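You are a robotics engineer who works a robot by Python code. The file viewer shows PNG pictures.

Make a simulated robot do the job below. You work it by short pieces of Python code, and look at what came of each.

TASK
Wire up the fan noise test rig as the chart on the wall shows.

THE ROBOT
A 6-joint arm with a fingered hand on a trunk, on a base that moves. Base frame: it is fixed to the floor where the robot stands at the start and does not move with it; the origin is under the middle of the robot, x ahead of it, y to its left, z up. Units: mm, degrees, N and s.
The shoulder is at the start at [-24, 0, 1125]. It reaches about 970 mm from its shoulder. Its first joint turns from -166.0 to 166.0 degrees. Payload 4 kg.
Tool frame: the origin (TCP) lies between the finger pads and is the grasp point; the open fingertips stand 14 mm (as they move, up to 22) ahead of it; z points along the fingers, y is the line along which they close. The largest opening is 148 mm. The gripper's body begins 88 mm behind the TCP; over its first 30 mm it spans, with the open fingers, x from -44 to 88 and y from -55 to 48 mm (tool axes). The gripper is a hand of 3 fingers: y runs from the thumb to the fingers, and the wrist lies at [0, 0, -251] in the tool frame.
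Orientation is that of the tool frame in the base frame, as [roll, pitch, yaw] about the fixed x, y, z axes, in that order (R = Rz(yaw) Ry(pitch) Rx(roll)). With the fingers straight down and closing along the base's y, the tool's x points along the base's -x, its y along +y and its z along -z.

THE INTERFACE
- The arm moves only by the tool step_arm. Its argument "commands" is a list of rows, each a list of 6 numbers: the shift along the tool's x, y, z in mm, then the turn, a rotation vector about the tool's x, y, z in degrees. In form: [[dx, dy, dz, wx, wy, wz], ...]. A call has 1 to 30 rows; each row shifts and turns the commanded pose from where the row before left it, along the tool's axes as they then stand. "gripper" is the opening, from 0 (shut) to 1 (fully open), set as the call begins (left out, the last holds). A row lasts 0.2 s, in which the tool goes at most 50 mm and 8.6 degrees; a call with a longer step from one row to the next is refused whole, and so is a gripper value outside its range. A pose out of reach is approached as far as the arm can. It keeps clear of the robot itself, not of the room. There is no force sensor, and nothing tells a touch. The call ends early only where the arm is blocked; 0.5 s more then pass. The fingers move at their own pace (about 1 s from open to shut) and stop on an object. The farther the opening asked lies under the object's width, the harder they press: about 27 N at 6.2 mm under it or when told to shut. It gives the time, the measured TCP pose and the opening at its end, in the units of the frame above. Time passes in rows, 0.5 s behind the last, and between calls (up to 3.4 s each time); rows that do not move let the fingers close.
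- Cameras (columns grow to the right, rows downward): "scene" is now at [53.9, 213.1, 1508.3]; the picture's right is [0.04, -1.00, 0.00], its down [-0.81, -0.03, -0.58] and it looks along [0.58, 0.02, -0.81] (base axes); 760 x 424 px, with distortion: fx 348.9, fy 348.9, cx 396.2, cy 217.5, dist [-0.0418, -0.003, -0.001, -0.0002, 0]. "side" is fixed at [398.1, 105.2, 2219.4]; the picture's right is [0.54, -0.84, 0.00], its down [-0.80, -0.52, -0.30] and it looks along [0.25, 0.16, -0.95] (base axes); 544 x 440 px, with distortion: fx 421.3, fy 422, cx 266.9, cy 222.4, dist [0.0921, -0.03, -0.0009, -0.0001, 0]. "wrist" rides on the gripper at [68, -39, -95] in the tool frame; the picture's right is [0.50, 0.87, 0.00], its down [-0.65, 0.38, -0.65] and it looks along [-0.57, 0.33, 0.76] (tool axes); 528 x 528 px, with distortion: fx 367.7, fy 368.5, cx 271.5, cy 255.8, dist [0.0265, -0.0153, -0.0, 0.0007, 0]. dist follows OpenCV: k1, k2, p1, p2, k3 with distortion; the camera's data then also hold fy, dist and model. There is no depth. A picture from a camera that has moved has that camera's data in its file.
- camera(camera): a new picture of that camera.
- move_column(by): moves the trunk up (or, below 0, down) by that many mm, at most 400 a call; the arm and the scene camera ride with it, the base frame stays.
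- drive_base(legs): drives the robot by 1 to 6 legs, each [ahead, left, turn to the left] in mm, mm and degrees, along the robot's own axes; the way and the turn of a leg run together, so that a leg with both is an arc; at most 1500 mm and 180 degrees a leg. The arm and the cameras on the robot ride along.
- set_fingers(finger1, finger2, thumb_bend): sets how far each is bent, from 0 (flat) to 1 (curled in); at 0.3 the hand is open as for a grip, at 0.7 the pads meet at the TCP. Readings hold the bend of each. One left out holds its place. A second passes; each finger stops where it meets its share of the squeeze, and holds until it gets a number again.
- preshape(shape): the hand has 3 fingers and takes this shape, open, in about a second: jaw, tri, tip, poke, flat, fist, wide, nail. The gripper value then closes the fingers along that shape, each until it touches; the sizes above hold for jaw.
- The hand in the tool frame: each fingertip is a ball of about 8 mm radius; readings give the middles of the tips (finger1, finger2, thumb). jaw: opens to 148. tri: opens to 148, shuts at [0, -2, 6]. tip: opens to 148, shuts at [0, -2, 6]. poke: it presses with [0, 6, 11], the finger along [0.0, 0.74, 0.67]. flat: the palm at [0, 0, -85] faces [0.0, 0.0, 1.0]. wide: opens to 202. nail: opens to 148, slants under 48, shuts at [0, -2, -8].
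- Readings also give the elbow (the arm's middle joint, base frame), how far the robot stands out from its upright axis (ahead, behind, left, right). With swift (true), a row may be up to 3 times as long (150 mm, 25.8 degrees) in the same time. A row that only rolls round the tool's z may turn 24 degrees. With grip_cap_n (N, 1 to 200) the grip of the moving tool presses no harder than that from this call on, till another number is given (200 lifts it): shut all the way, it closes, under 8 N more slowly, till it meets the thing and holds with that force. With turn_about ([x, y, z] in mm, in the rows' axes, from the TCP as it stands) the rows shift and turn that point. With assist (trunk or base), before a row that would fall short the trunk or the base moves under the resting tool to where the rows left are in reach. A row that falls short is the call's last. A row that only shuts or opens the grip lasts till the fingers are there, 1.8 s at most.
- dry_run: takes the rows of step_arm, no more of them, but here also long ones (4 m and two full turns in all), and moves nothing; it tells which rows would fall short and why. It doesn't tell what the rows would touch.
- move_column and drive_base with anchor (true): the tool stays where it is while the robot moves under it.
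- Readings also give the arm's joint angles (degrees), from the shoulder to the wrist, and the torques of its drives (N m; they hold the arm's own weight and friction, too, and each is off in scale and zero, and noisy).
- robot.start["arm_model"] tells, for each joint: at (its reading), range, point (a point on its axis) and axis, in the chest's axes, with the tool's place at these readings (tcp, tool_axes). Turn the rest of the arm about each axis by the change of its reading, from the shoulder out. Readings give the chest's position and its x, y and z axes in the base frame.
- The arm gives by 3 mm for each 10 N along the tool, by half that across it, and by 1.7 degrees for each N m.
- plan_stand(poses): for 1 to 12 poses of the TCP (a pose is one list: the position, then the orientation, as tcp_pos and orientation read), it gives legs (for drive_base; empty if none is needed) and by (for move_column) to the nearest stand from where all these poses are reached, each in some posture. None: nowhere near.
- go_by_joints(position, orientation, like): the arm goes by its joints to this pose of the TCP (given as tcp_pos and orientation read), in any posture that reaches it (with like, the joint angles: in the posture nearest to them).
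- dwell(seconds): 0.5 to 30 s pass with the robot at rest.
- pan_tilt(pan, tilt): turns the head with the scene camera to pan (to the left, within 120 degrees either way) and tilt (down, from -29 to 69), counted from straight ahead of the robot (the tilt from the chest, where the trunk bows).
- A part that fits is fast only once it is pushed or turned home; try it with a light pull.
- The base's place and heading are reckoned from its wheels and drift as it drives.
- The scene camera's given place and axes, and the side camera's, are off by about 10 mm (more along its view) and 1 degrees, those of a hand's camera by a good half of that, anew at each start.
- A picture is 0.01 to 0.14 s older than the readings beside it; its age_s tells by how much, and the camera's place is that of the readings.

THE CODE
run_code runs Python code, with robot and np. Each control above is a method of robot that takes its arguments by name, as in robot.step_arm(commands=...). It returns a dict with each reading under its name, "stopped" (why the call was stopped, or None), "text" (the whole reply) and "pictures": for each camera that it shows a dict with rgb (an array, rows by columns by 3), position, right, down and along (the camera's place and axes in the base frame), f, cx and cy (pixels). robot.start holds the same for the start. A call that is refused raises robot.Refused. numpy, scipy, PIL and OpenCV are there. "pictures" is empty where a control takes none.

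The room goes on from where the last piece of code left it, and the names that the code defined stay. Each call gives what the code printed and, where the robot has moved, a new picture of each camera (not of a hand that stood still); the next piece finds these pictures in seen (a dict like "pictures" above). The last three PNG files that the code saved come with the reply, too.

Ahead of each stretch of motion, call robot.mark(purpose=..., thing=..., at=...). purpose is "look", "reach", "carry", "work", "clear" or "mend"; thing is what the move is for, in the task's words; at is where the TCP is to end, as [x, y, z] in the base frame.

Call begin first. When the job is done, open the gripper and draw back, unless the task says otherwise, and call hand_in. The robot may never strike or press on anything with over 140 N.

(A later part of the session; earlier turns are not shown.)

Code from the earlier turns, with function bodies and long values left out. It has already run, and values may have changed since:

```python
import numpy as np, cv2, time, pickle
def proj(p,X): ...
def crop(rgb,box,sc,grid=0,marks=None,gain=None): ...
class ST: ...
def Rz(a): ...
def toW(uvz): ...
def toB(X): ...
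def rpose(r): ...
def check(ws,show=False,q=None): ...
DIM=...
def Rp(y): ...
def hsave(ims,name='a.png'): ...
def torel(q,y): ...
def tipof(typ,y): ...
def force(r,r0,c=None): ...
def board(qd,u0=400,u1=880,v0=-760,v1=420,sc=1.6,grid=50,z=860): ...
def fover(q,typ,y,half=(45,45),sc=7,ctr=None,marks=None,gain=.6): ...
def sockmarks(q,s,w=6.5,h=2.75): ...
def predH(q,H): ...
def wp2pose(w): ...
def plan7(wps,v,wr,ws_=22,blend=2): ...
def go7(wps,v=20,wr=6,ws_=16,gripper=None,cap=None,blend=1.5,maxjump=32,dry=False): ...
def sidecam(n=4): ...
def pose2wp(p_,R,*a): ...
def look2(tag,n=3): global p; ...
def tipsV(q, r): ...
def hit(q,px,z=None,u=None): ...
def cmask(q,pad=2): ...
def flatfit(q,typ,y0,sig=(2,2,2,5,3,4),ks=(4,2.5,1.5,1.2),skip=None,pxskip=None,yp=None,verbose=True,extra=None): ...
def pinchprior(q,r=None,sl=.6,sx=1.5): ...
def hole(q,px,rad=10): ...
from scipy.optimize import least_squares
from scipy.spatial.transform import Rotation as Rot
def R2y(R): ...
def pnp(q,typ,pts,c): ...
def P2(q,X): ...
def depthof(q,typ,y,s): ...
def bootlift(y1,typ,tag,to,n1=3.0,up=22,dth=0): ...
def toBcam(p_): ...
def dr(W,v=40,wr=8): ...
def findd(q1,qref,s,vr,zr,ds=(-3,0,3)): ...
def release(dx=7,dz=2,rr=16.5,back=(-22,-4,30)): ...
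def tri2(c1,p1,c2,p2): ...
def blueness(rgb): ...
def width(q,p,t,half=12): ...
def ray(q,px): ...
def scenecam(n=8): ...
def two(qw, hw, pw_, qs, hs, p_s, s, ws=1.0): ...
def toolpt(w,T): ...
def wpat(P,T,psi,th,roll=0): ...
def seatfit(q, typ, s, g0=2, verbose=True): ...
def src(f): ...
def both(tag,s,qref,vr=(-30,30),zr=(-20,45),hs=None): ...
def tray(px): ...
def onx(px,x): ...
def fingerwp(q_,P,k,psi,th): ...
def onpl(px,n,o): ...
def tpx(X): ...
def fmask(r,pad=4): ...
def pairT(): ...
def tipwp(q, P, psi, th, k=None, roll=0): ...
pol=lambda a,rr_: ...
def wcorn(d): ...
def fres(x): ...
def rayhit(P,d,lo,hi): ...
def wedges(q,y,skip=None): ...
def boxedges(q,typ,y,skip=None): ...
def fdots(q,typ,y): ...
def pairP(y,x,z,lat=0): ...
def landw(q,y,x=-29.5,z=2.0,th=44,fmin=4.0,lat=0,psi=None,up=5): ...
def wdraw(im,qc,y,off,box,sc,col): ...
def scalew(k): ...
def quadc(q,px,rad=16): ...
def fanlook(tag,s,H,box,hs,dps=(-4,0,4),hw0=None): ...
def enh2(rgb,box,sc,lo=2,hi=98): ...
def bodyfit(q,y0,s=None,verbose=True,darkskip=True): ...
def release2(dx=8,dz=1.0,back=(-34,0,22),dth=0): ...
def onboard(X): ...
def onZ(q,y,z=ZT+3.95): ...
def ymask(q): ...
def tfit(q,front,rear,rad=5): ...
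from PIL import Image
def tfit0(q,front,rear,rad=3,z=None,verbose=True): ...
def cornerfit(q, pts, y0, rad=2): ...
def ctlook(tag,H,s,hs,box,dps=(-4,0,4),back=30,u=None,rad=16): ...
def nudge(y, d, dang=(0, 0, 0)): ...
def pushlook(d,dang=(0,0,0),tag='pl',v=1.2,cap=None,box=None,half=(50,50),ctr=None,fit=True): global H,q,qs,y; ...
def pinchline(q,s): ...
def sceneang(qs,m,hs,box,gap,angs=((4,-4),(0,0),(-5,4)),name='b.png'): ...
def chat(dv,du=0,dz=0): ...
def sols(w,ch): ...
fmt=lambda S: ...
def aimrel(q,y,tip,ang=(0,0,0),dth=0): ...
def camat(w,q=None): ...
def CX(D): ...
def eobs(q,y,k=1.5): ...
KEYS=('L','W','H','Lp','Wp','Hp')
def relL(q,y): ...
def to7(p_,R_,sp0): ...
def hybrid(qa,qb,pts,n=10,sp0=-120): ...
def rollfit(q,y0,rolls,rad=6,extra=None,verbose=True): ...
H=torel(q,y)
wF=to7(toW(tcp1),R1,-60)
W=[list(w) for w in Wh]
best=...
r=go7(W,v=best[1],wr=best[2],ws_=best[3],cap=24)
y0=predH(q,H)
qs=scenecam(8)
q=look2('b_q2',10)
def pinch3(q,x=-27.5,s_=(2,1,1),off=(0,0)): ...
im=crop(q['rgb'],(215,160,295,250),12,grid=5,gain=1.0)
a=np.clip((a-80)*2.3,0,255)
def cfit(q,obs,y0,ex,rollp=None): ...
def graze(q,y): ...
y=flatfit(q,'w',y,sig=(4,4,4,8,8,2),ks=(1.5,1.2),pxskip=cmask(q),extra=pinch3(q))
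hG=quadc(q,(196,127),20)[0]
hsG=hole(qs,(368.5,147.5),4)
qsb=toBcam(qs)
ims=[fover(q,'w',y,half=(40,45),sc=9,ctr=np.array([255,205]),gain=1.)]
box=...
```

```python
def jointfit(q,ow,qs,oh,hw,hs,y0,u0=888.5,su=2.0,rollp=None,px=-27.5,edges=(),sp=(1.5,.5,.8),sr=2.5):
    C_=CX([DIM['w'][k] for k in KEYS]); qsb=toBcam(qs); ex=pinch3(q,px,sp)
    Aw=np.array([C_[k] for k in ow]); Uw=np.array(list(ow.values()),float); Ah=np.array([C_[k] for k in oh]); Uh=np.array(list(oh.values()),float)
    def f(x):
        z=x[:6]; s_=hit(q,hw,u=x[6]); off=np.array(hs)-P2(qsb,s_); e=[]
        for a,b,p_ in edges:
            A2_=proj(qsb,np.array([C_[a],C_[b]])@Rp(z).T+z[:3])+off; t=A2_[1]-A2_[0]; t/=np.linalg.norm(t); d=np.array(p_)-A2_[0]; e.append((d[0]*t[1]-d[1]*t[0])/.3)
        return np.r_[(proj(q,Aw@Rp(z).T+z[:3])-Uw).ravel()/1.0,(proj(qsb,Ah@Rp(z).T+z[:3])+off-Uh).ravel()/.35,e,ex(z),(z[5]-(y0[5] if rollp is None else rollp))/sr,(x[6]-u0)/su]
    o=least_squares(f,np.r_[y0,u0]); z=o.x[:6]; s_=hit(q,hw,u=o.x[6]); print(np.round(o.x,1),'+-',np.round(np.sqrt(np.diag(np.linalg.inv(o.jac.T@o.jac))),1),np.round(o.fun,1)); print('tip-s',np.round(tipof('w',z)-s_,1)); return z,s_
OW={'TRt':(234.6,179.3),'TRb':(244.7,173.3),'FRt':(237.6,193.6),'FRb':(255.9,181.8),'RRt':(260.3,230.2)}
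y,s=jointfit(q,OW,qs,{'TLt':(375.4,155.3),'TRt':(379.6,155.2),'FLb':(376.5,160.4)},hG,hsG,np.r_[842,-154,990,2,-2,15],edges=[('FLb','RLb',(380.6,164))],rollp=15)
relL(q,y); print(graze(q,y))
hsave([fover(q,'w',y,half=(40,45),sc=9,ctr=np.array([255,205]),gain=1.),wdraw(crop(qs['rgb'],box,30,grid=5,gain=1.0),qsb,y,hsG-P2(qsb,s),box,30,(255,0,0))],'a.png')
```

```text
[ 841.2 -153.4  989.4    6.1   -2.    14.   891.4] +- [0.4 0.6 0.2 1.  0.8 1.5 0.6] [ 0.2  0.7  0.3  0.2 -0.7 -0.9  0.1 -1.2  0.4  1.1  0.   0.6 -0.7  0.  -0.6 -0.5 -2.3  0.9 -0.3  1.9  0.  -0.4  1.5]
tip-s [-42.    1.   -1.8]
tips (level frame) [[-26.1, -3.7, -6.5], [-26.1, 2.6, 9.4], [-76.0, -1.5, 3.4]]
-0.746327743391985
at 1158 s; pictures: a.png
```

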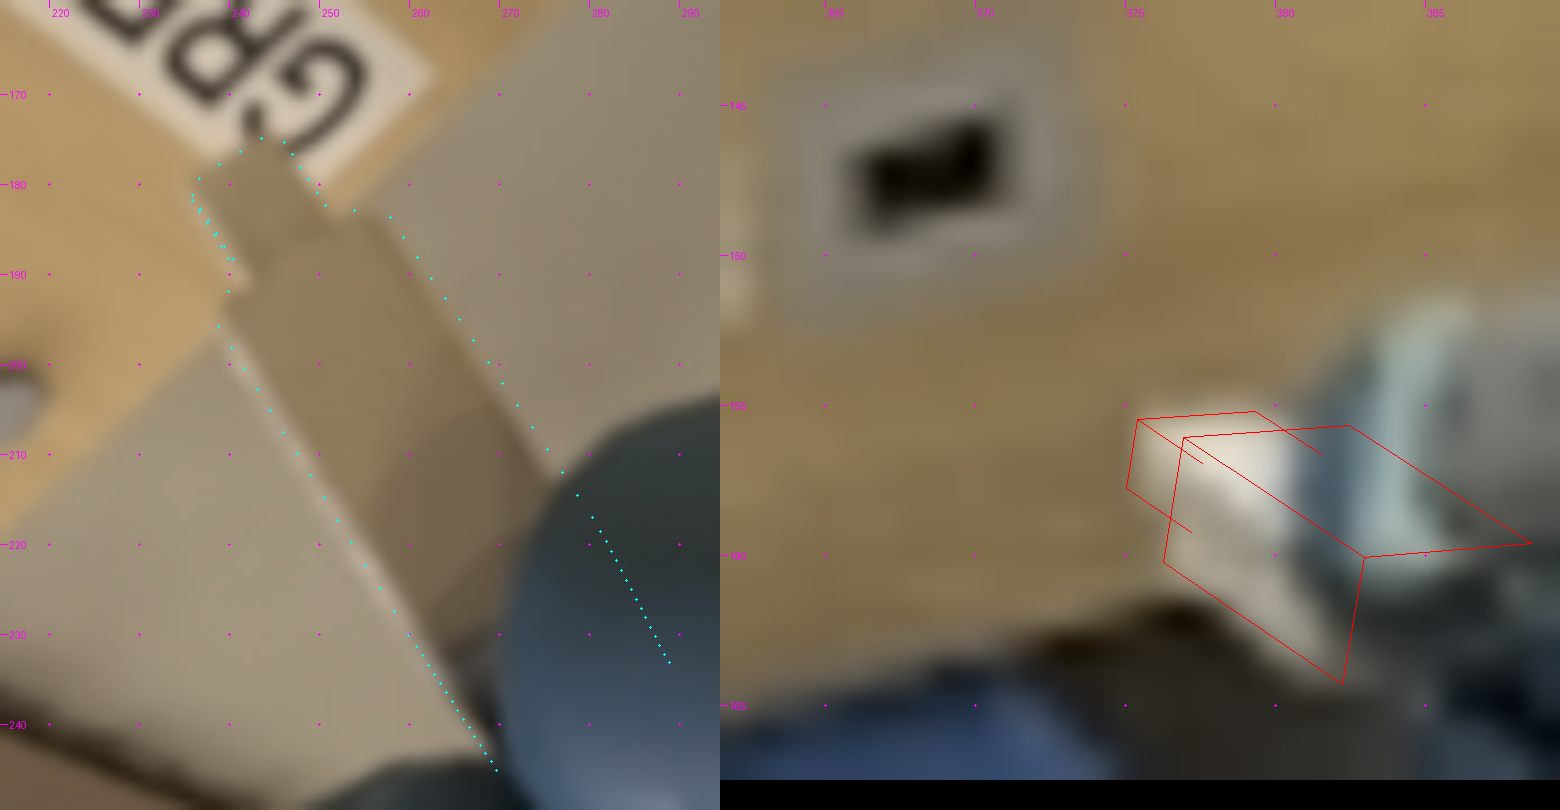

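```python
qd=sidecam(10); board(qd,780,880,-200,-110,8,10,z=990).save('b.png')
y[3]-=1.5
H=torel(q,y); w12=aimrel(q,y,s+[-12,0,0.3],(0,0,-1)); print(w12,ST.w,np.round(camat(w12)['position']))
r=go7([w12+[-8,0,0,0,0,0],w12],v=5,wr=3.5); rB=r
q=look2('b_r',10); qs=scenecam(10); y=predH(q,H); print(y)
im=crop(q['rgb'],(200,140,295,250),9,grid=5,gain=1.0); a=np.array(im).astype(float); a=np.clip((a-60)*2.0,0,255)
hsave([Image.fromarray(a.astype(np.uint8)),crop(qs['rgb'],(360,138,386,164),34,grid=5,gain=1.0)],'a.png')
```

```text
[ 830.03 -161.89 1002.52   29.53   69.48  -14.12] [ 801.51 -167.44  999.27   33.17   74.96    0.  ] [ 775. -276.  997.]
t 1160.0 8 rows; at [ 830.03 -161.89 1002.52   29.53   69.48  -14.12] -50.46168801511497 err [-0.56 -0.67 -0.3   0.16  0.01  0.15] q [27.0, 18.3, 0.0, 95.2, -82.0, -51.7, -64.3]
[ 869.08 -153.72  992.05    0.2     0.13   -1.27]
at 1160 s; pictures: scene, wrist, side, b.png, a.png
```

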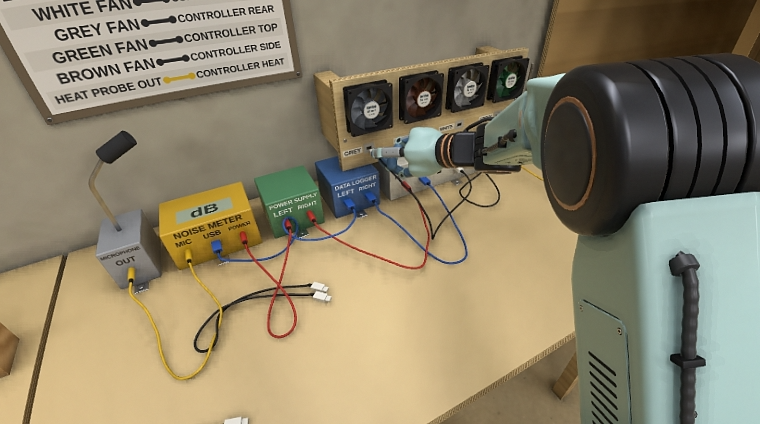

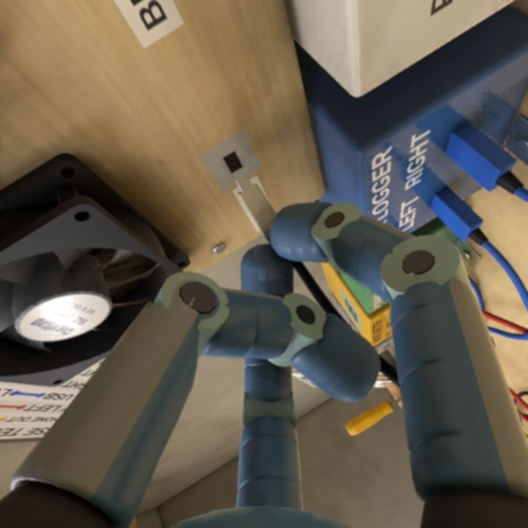

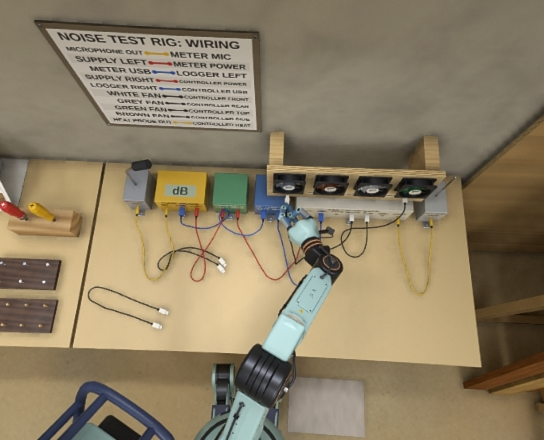

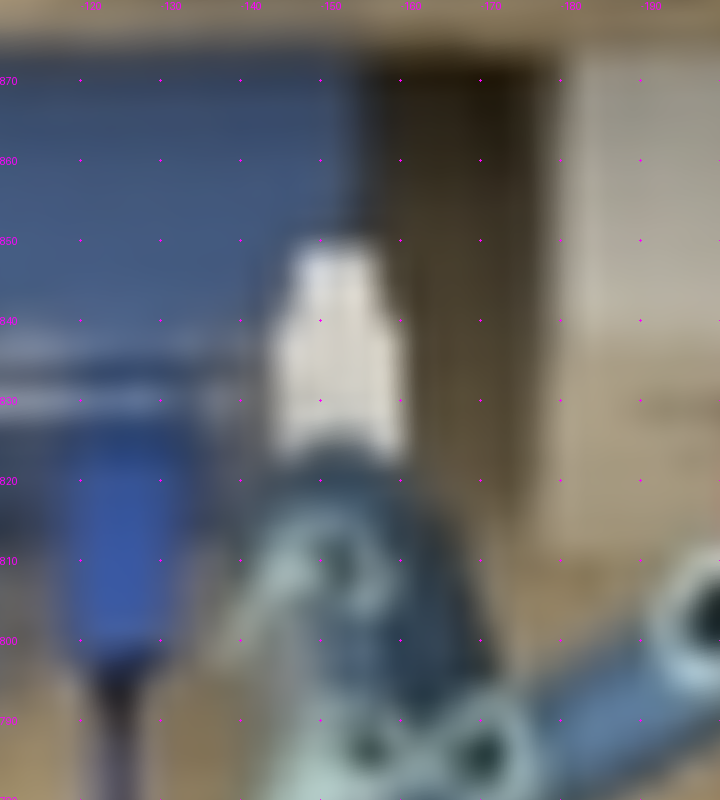

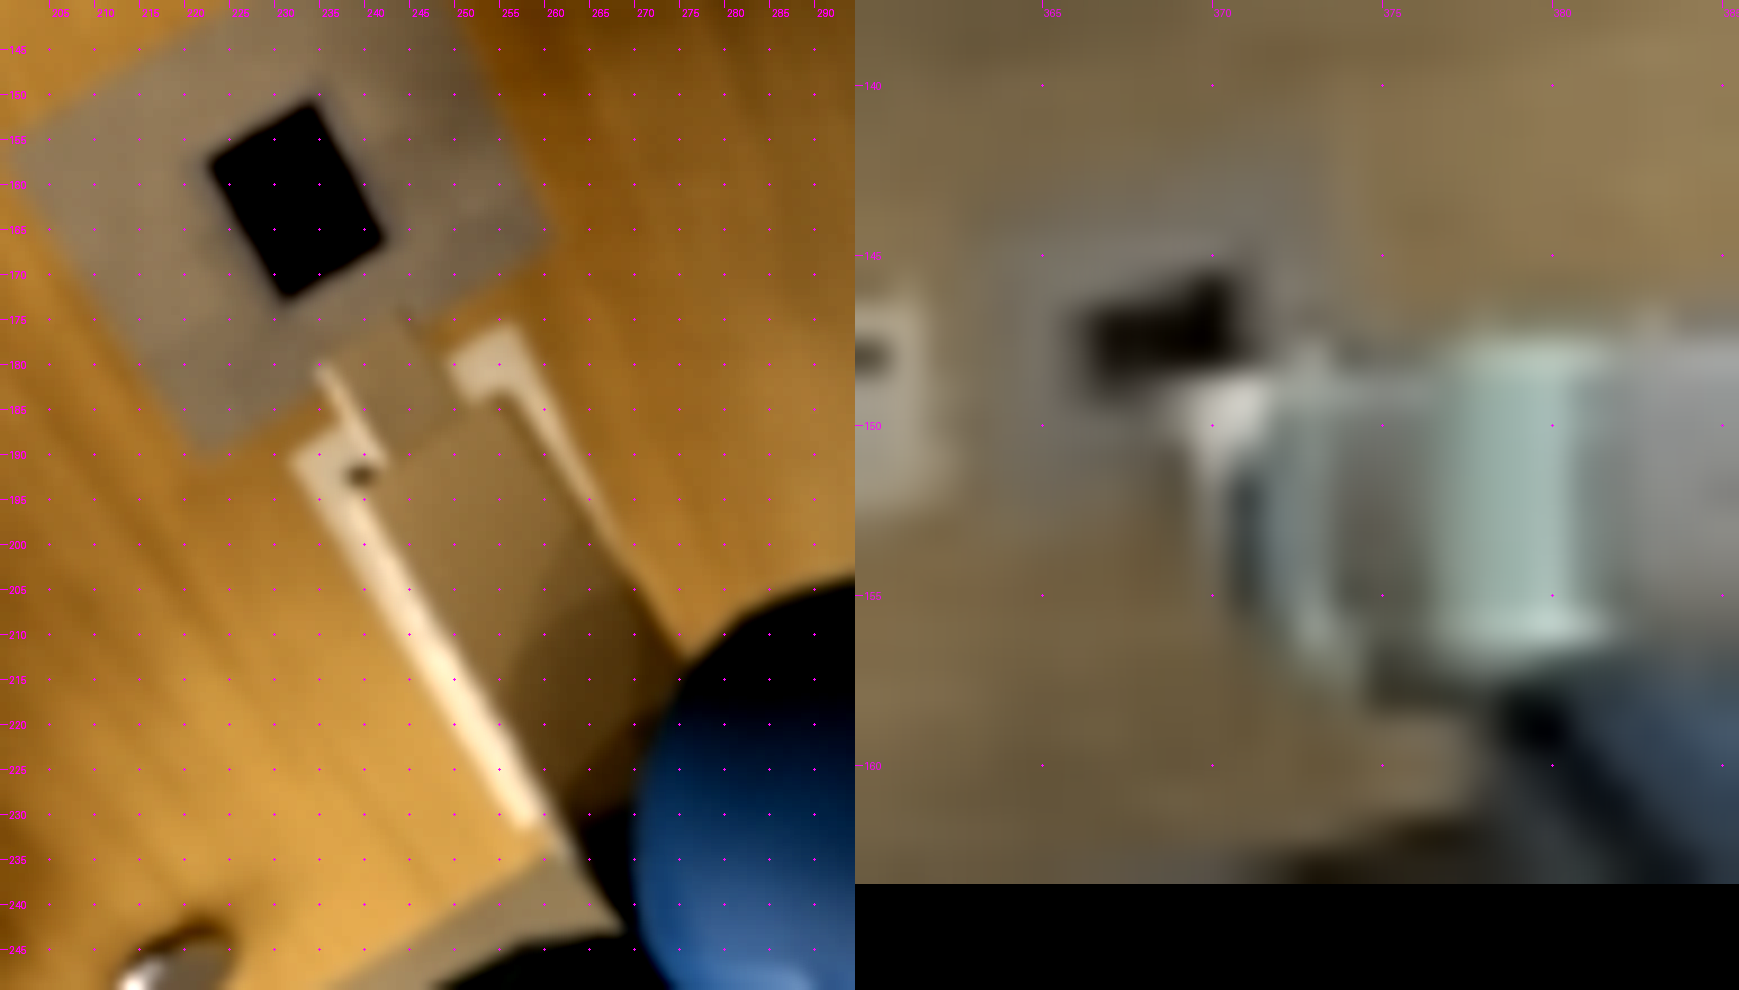

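```python
qd0=qd; qd=sidecam(12)
hsave([board(qd0,810,890,-185,-120,9,5,z=992),board(qd,810,890,-185,-120,9,5,z=994)],'b.png')
hG=quadc(q,(232.5,161.5),22)[0]; print(hG)
OW={'TRt':(235.6,179.4),'TRb':(245.2,173.8),'FRt':(239,194),'FRb':(255.9,182),'RRt':(261,230.5)}
y,s=jointfit(q,OW,qs,{'TLt':(368.8,148.9)},hG,hsG,np.r_[y[:3],-3,0,3],u0=891,rollp=3)
relL(q,y); print(graze(q,y)); box=(360,138,386,164); qsb=toBcam(qs)
hsave([fover(q,'w',y,half=(45,55),sc=8,ctr=np.array([245,195]),marks=sockmarks(q,s,5.85,3.1),gain=1.),wdraw(crop(qs['rgb'],box,30,grid=5,gain=1.0),qsb,y,hsG-P2(qsb,s),box,30,(255,0,0))],'a.png')
```

```text
[232.56 161.87]
[ 869.4 -152.9  992.4    1.4   -1.2    3.3  891. ] +- [0.5 0.6 0.2 1.1 0.8 1.8 0.7] [-0.3  0.7  0.6  0.6 -1.6 -1.5  1.1 -0.3 -0.7  0.9 -0.  -0.   0.  -0.1  2.  -0.5  0.1  0. ]
tip-s [-13.4   1.2   1.2]
tips (level frame) [[-28.0, -4.6, -4.6], [-27.0, 4.3, 7.9], [-76.7, -1.6, 2.5]]
2.924185036472427
at 1160 s; pictures: b.png, a.png
```

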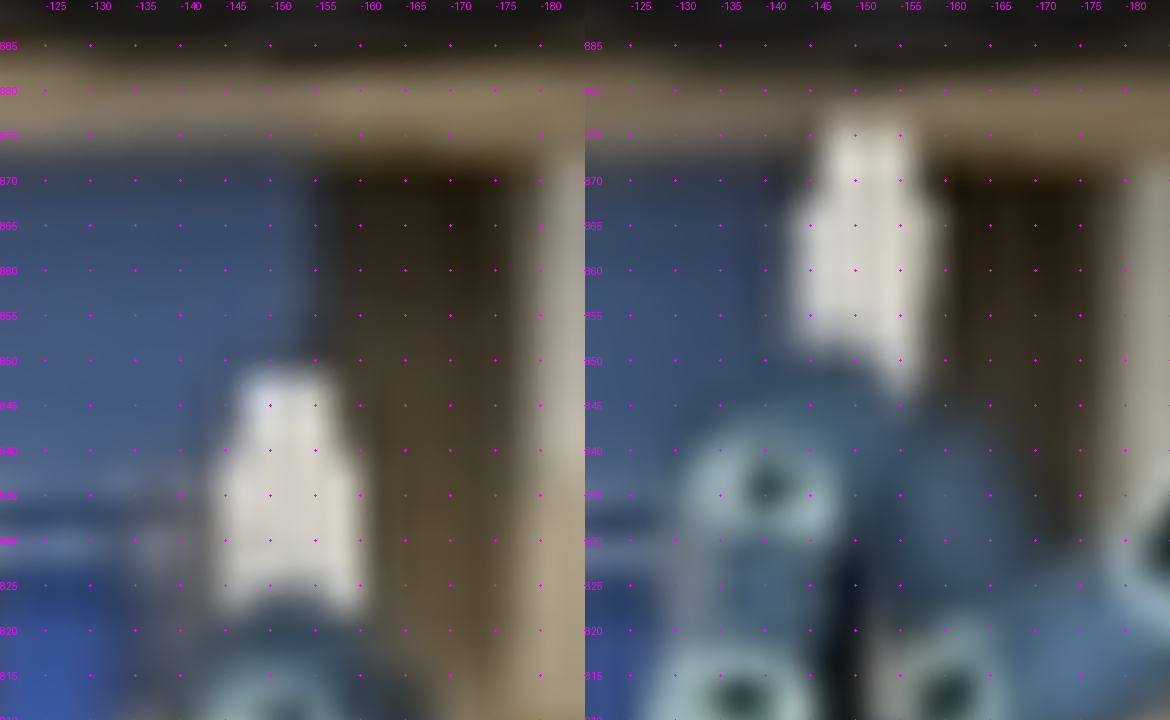

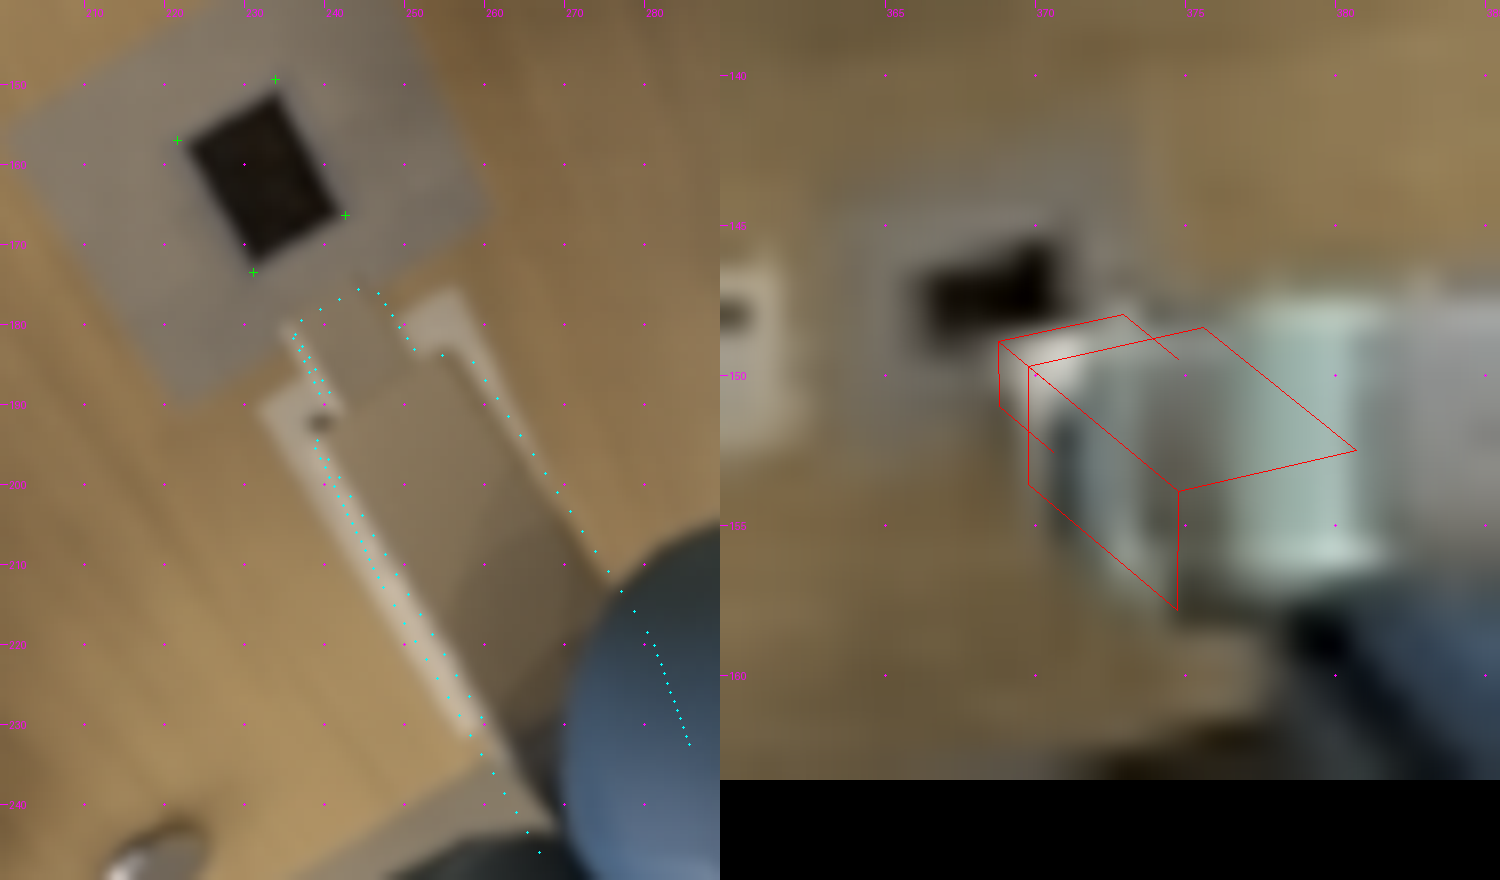

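```python
y[3]=-2.3; y[5]=5; y[:3]=s+[-13.4,1.3,1.2]-Rp(y)[:,0]*DIM['w']['Lp']; H=torel(q,y)
w2=aimrel(q,y,s+[-2.7,0,0],(0,0,-1)); print(w2-ST.w)
r=go7([w2],v=3.5,wr=2.5); print(force(r,rB)[0]); rB=r
def look3(tag,box=(205,150,295,250),hbox=(360,138,386,164),tb=(830,895,-180,-125),z=994):
    global q,qs,qd
    q=look2(tag,10); qs=scenecam(10); qd=sidecam(10)
    im=crop(q['rgb'],box,9,grid=5,gain=1.0); a=np.array(im).astype(float); a=np.clip((a-50)*1.9,0,255)
    hsave([Image.fromarray(a.astype(np.uint8)),crop(qs['rgb'],hbox,24,grid=5,gain=1.0),board(qd,*tb,9,5,z=z)],'a.png')
look3('b_s')
```

```text
[10.95 -2.21 -0.95  3.04 -2.34 -5.69]
t 1161.5 5 rows; at [ 840.98 -164.1  1001.57   32.57   67.14  -19.81] -50.46168801511497 err [-0.83 -0.89 -0.64 -0.09 -0.09  0.02] q [26.3, 19.5, 0.0, 92.0, -85.0, -49.9, -67.2]
[-0.66 -0.43  0.33]
at 1161 s; pictures: scene, wrist, side, a.png
```

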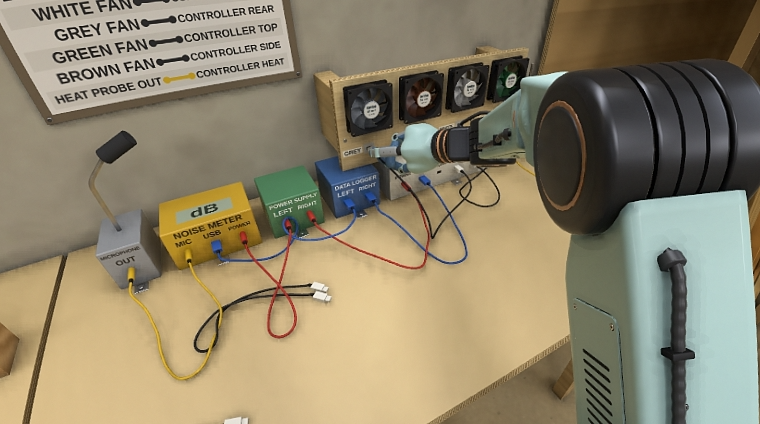

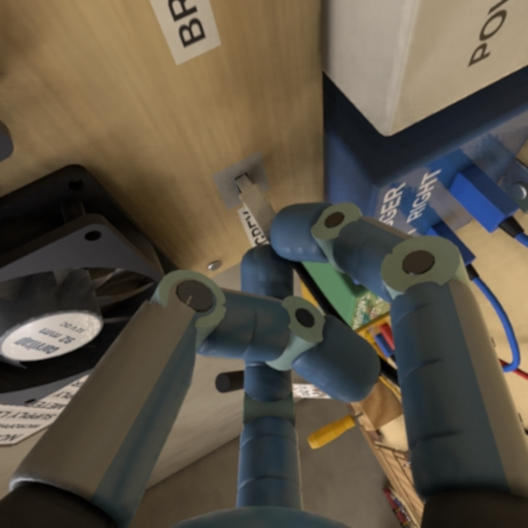

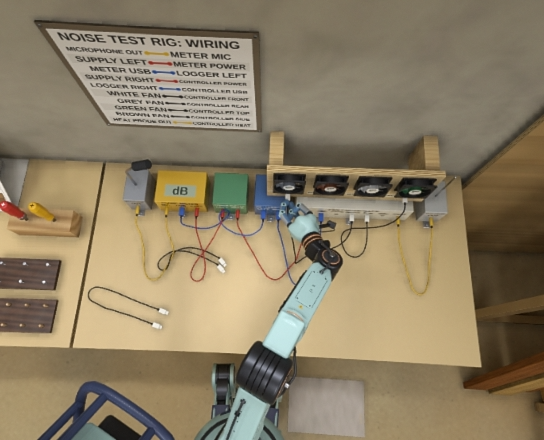

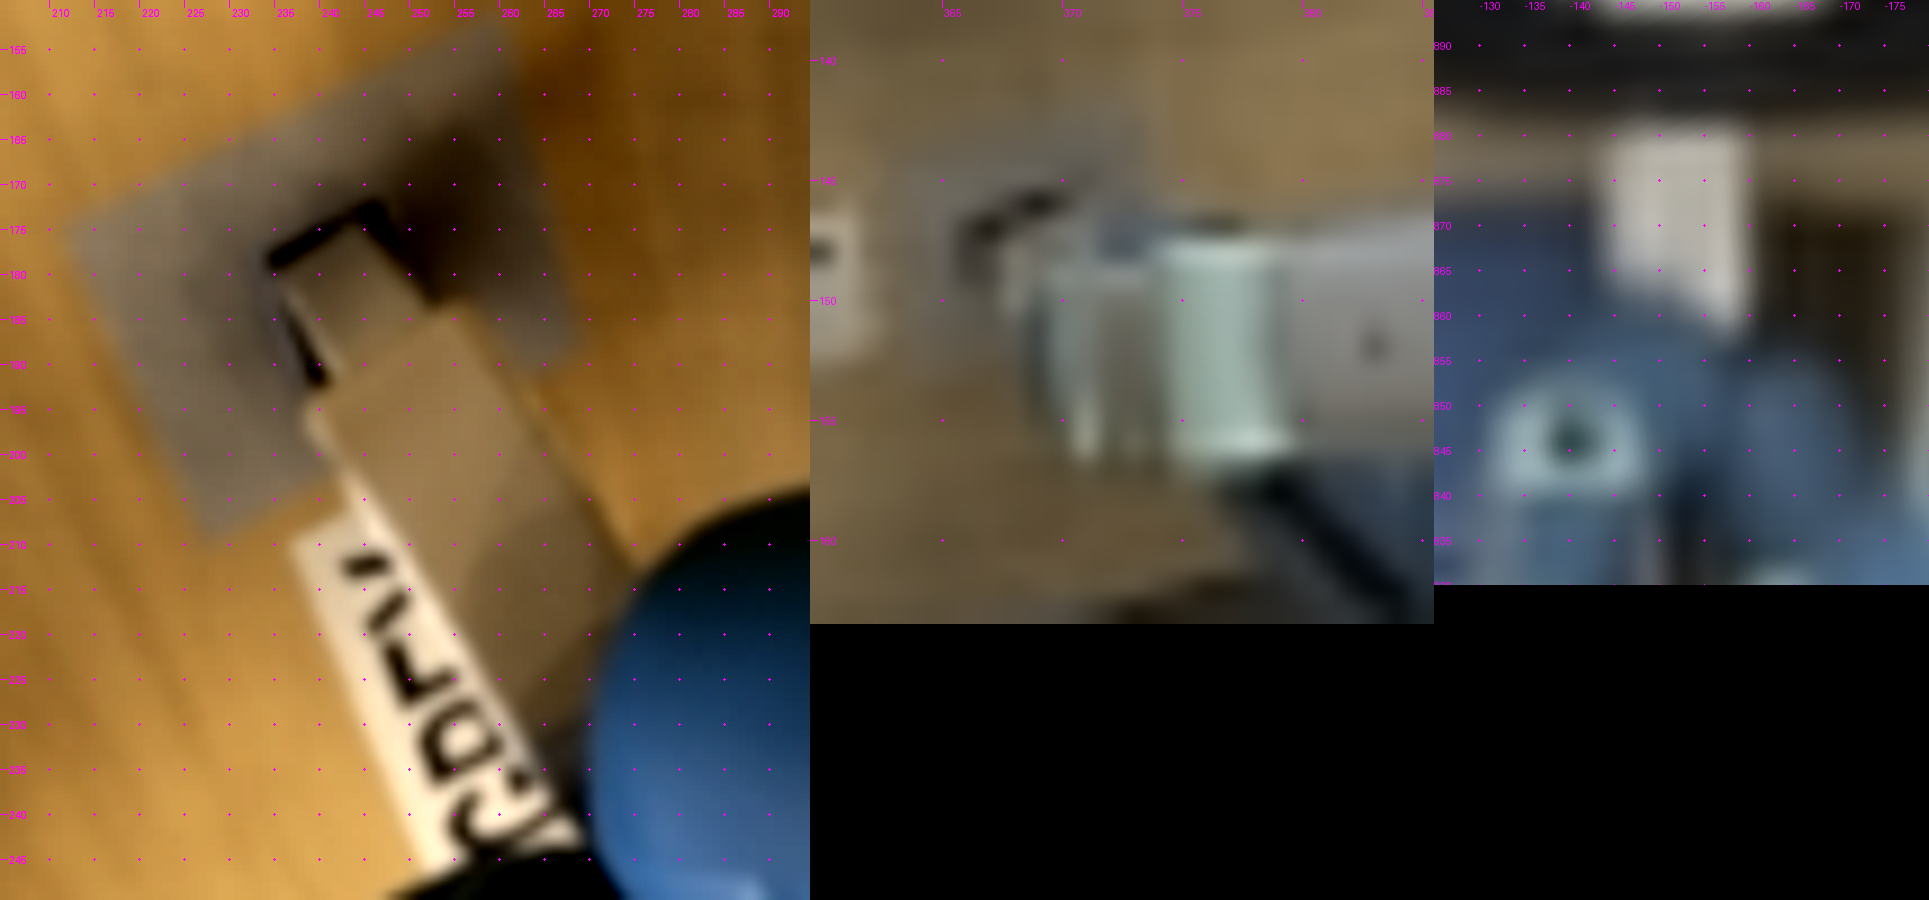

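```python
robot.mark(purpose='work',thing=ST.thing,at=list(np.round(toW(ST.w[:3]+[16,0,0]),0)))
r=go7([ST.w+[4.2,0,-0.4,0,0,0]],v=1.2,blend=.5); print(np.round(force(r,rB)[0],1),r['fingertips'][:2]); look3('b_t')
```

```text
t 1162.6 5 rows; at [ 845.18 -164.1  1001.17   32.57   67.14  -19.81] -50.46168801511498 err [-1.69 -0.54 -0.05 -0.18 -0.02 -0.02] q [26.2, 20.0, 0.0, 91.5, -85.1, -49.8, -66.9]
[ 3.  0. -0.] [[7.1, 5.5, 2.4], [-8.2, 4.0, 2.5]]
at 1163 s; pictures: scene, wrist, side, a.png
```

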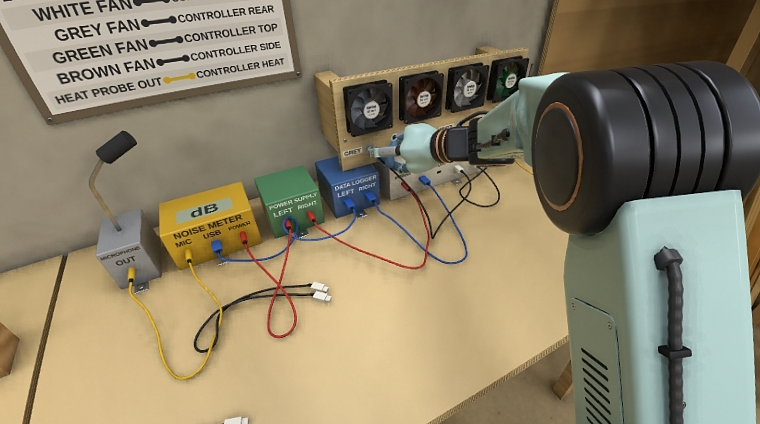

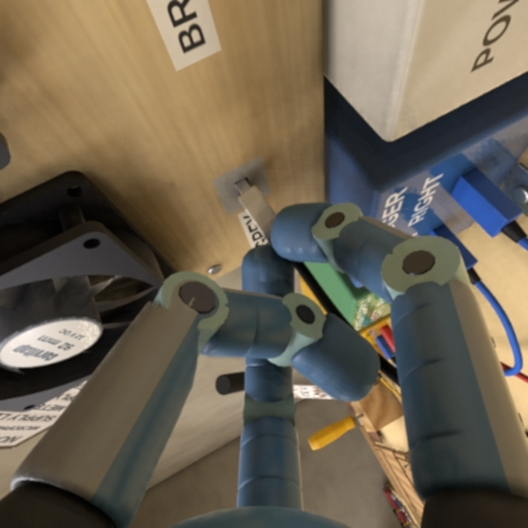

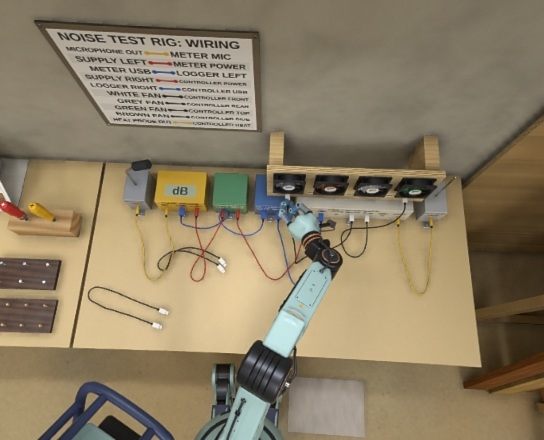

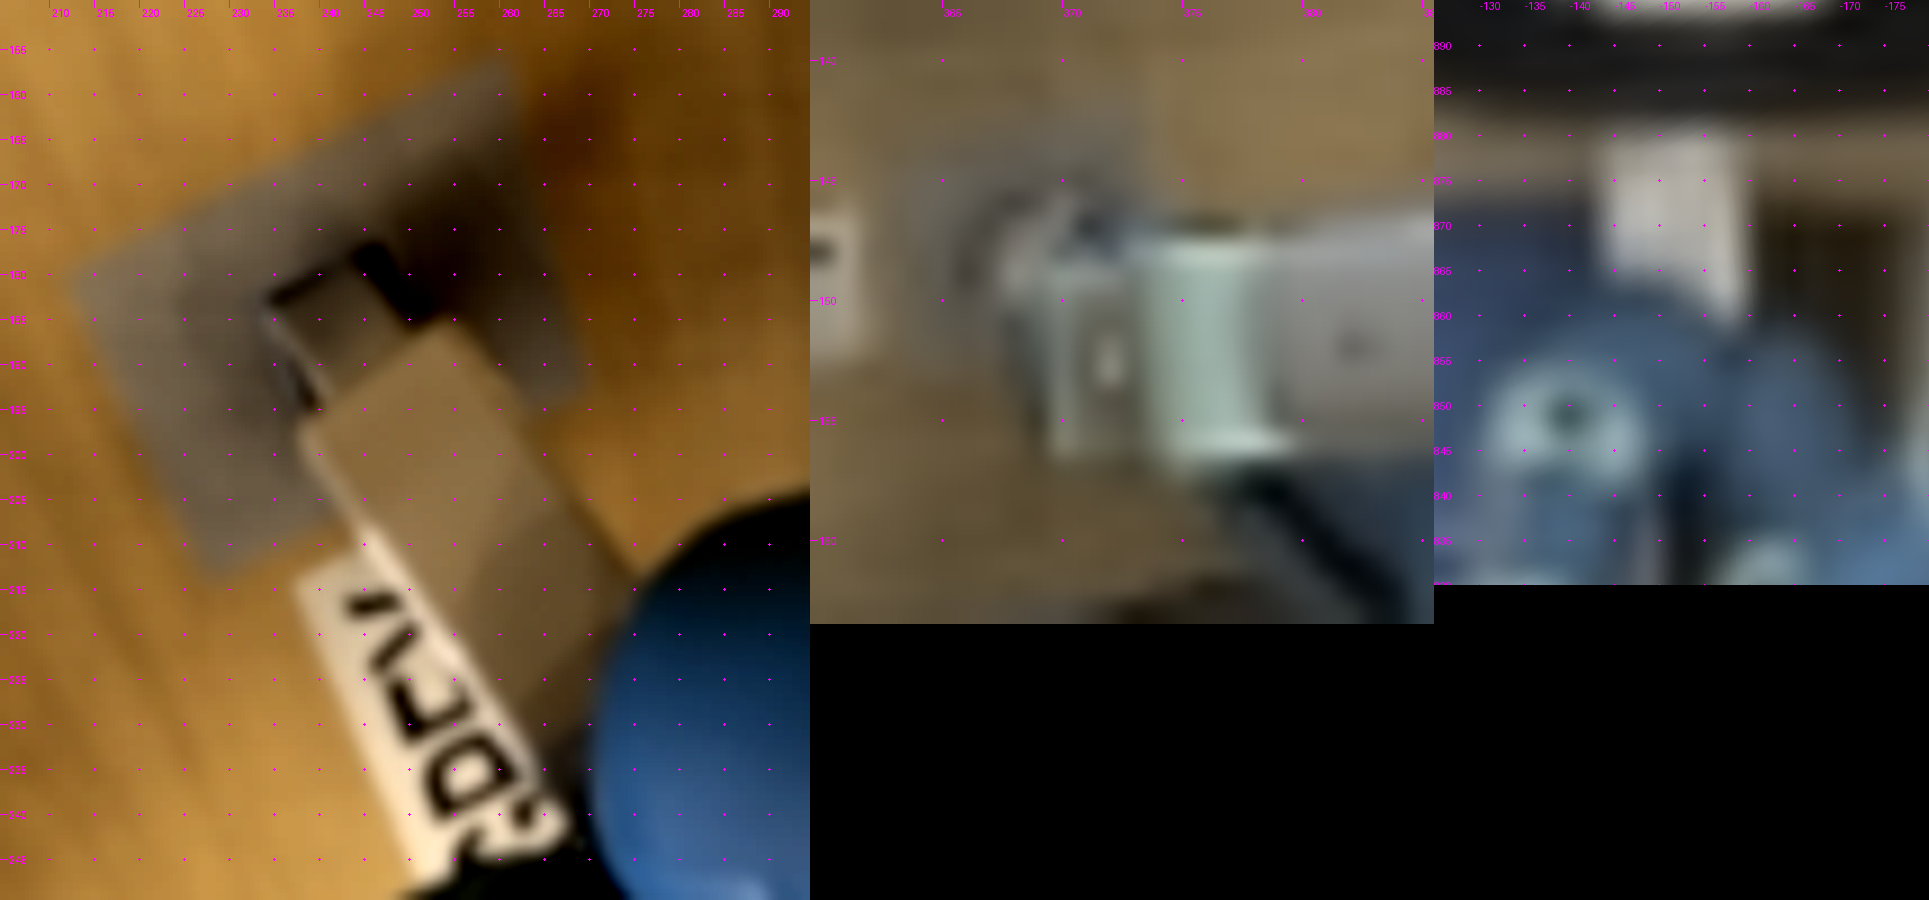

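```python
r=go7([ST.w+[4.0,1.1,0.6,0,0,0]],v=1.1,blend=.5); print(np.round(force(r,rB)[0],1),r['fingertips'][:2]); look3('b_u')
```

```text
t 1163.9 5 rows; at [ 849.18 -163.   1001.77   32.57   67.14  -19.81] -50.46168801511498 err [-3.56 -2.    0.15 -0.13  0.02  0.19] q [26.0, 20.1, 0.0, 91.0, -85.5, -49.6, -66.3]
[ 9.1  0.9 -0.1] [[8.9, 7.2, 2.9], [-6.1, 4.4, 2.0]]
at 1164 s; pictures: scene, wrist, side, a.png
```

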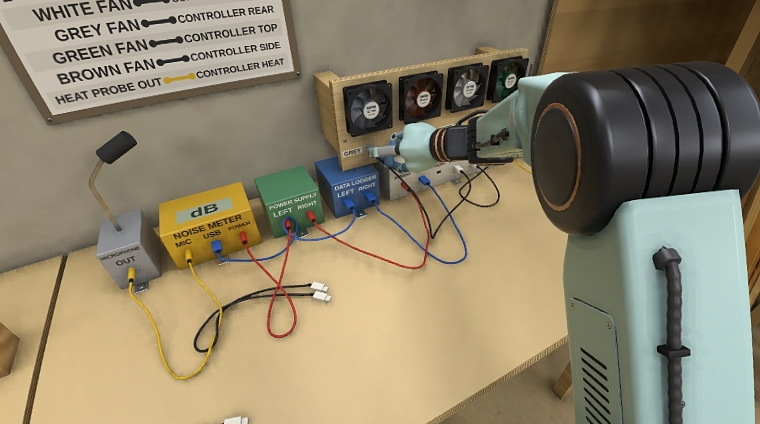

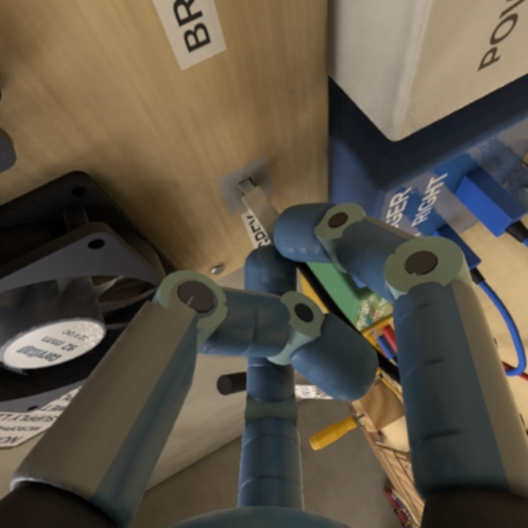

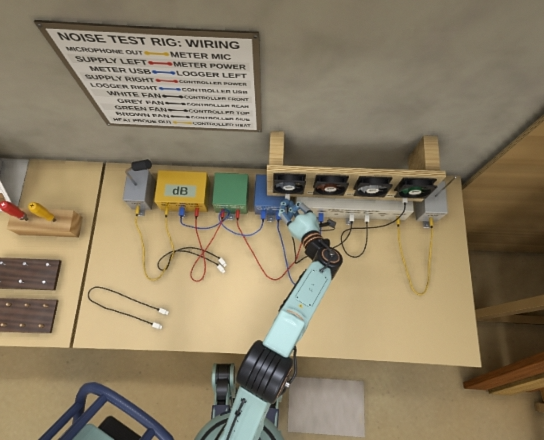

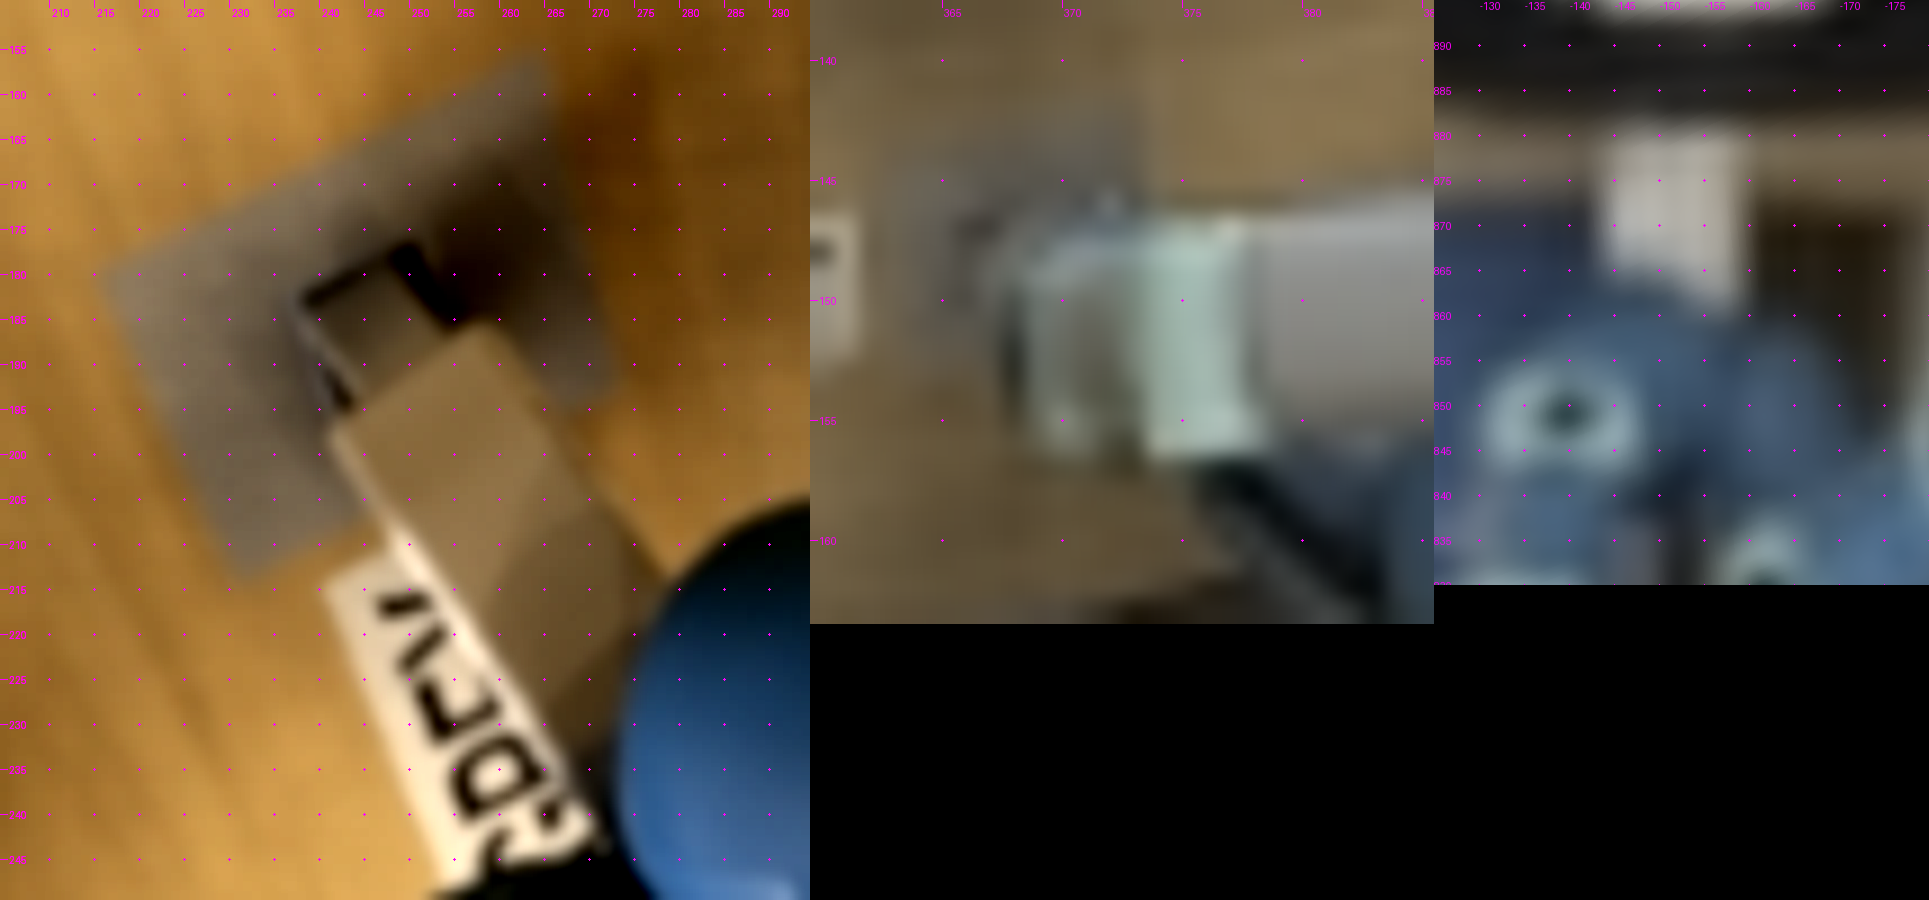

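```python
def plate(q,px):
    # socket centre from the plate's corners (27 x 23), by a free depth
    def f(x): return (proj(q,x[:3]+np.array([[0,-1,1],[0,-1,-1],[0,1,-1],[0,1,1]])*[0,x[3]/2,x[4]/2])-np.array(px)).ravel().tolist()+[(x[0]-891)/.3]
    o=least_squares(f,[891,-154,991,27,23]); print(np.round(o.x,1),np.round(o.fun,1)); return o.x[:3]
s=plate(q,[(215.3,179.5),(264.5,155.5),(274,194),(231,214.5)]); print(np.round(q['position']-s))
ims=[]
for ro,pi in ((0,0),(-6,0),(-6,4)):
    yy=np.r_[s,0,pi,ro]; yy[:3]=s-7.7*Rp(yy)[:,0]; ims.append(fover(q,'w',yy,half=(28,42),sc=11,ctr=np.array([256,208]),gain=1.0)); print(graze(q,yy))
hsave(ims,'a.png')
```

```text
[ 891.  -153.9  992.5   25.9   21.8] [ 0.2  0.4 -0.1 -0.4 -0.5 -0.6  0.4  0.6  0. ]
[ -98. -125.   18.]
6.094631595460369
0.08304575820528377
3.1163723732962687
at 1164 s; pictures: a.png
```

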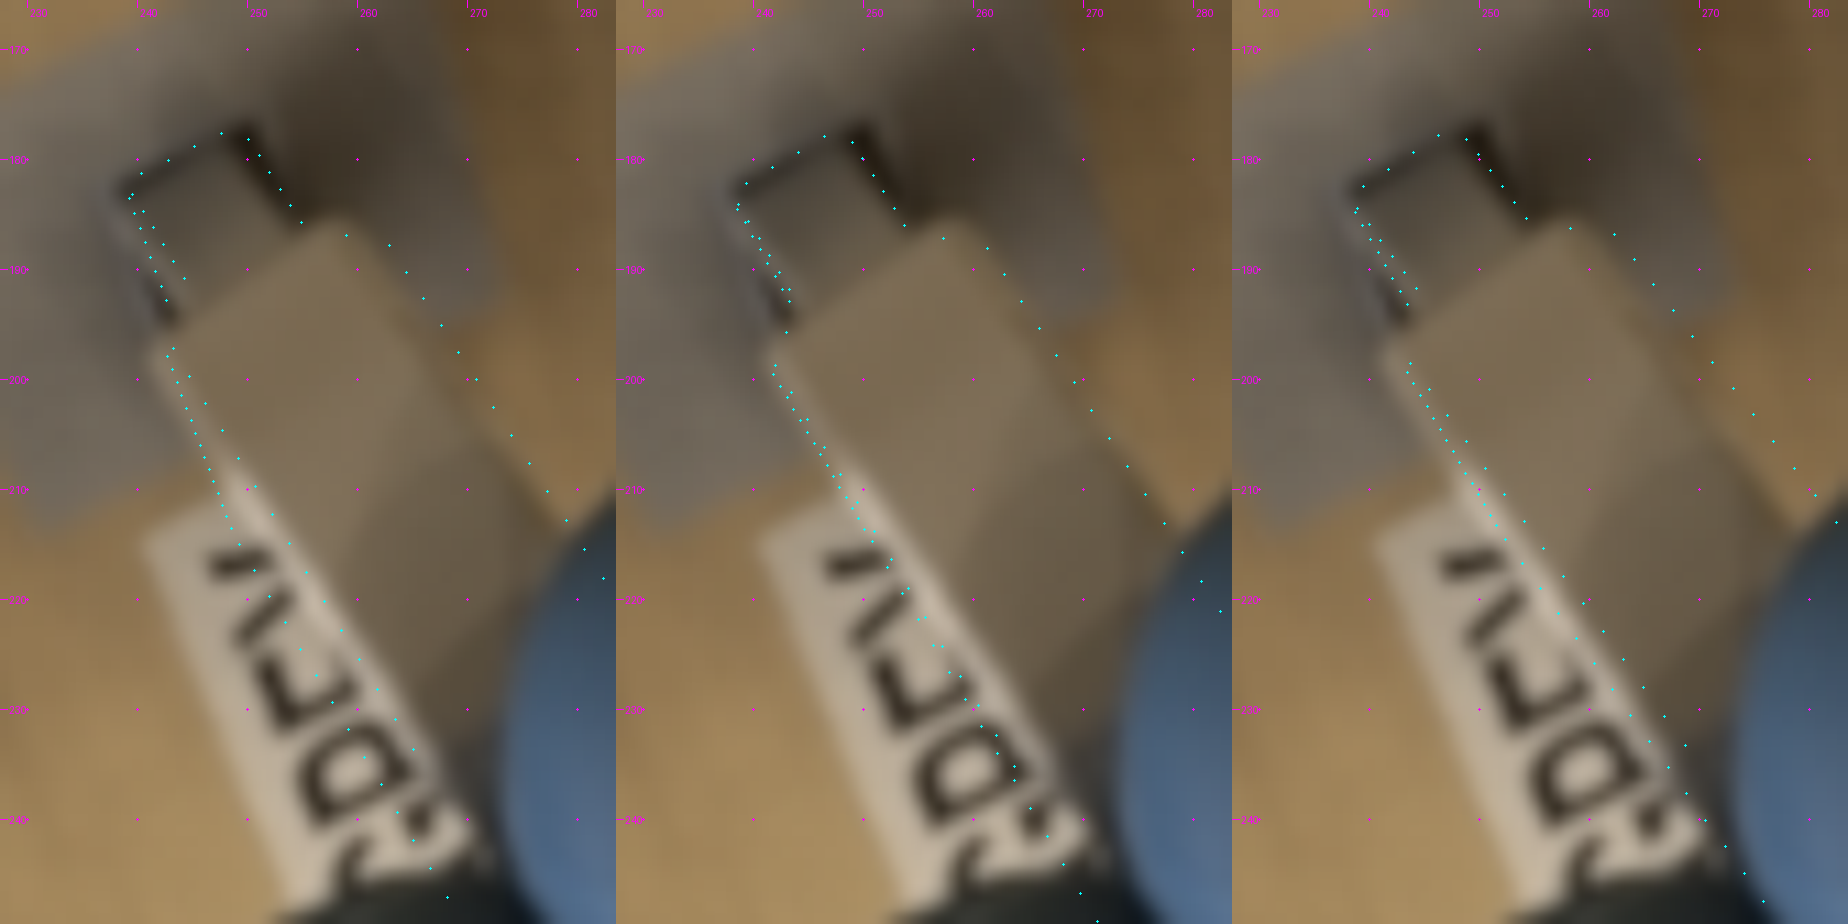

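```python
def turnabout(P,d,rv):
    # waypoint: the hand turned by rv (bench axes, degrees) about the point P (picture frame), then shifted by d
    p_,R_=wp2pose(ST.w); Rb=Rz(-ST.ang); M=Rot.from_rotvec(np.radians(rv)).as_matrix(); Pc=np.array(P)+(ST.w[:3]-pose2wp(*rpose(ST.r))[:3])
    return pose2wp(toW(Pc+M@(toB(p_)-Pc)+np.array(d,float)),Rb.T@M@Rb@R_)
w=turnabout(s,(0,0,0),(6,0,0)); w[:3]+=[-6.3,-0.8,-0.2]; print(w-ST.w)
r=go7([ST.w+[-5,-0.8,-0.3,0,0,0],w],v=2.5,wr=2.5,blend=.5); print(np.round(force(r,rB)[0],1),r['fingertips'][:2]); look3('b_v')
```

```text
[-6.3  -1.73 -1.41 -0.99  3.34  5.09]
t 1165.5 6 rows; at [ 842.88 -164.73 1000.37   31.58   70.48  -14.73] -50.46168801511498 err [ 0.13 -1.8  -1.31 -0.17  0.23 -0.03] q [27.2, 21.3, 0.0, 91.4, -82.4, -53.7, -64.8]
[0.2 0.4 0.3] [[7.8, 5.3, 3.1], [-7.9, 3.4, 2.9]]
at 1166 s; pictures: scene, wrist, side, a.png
```

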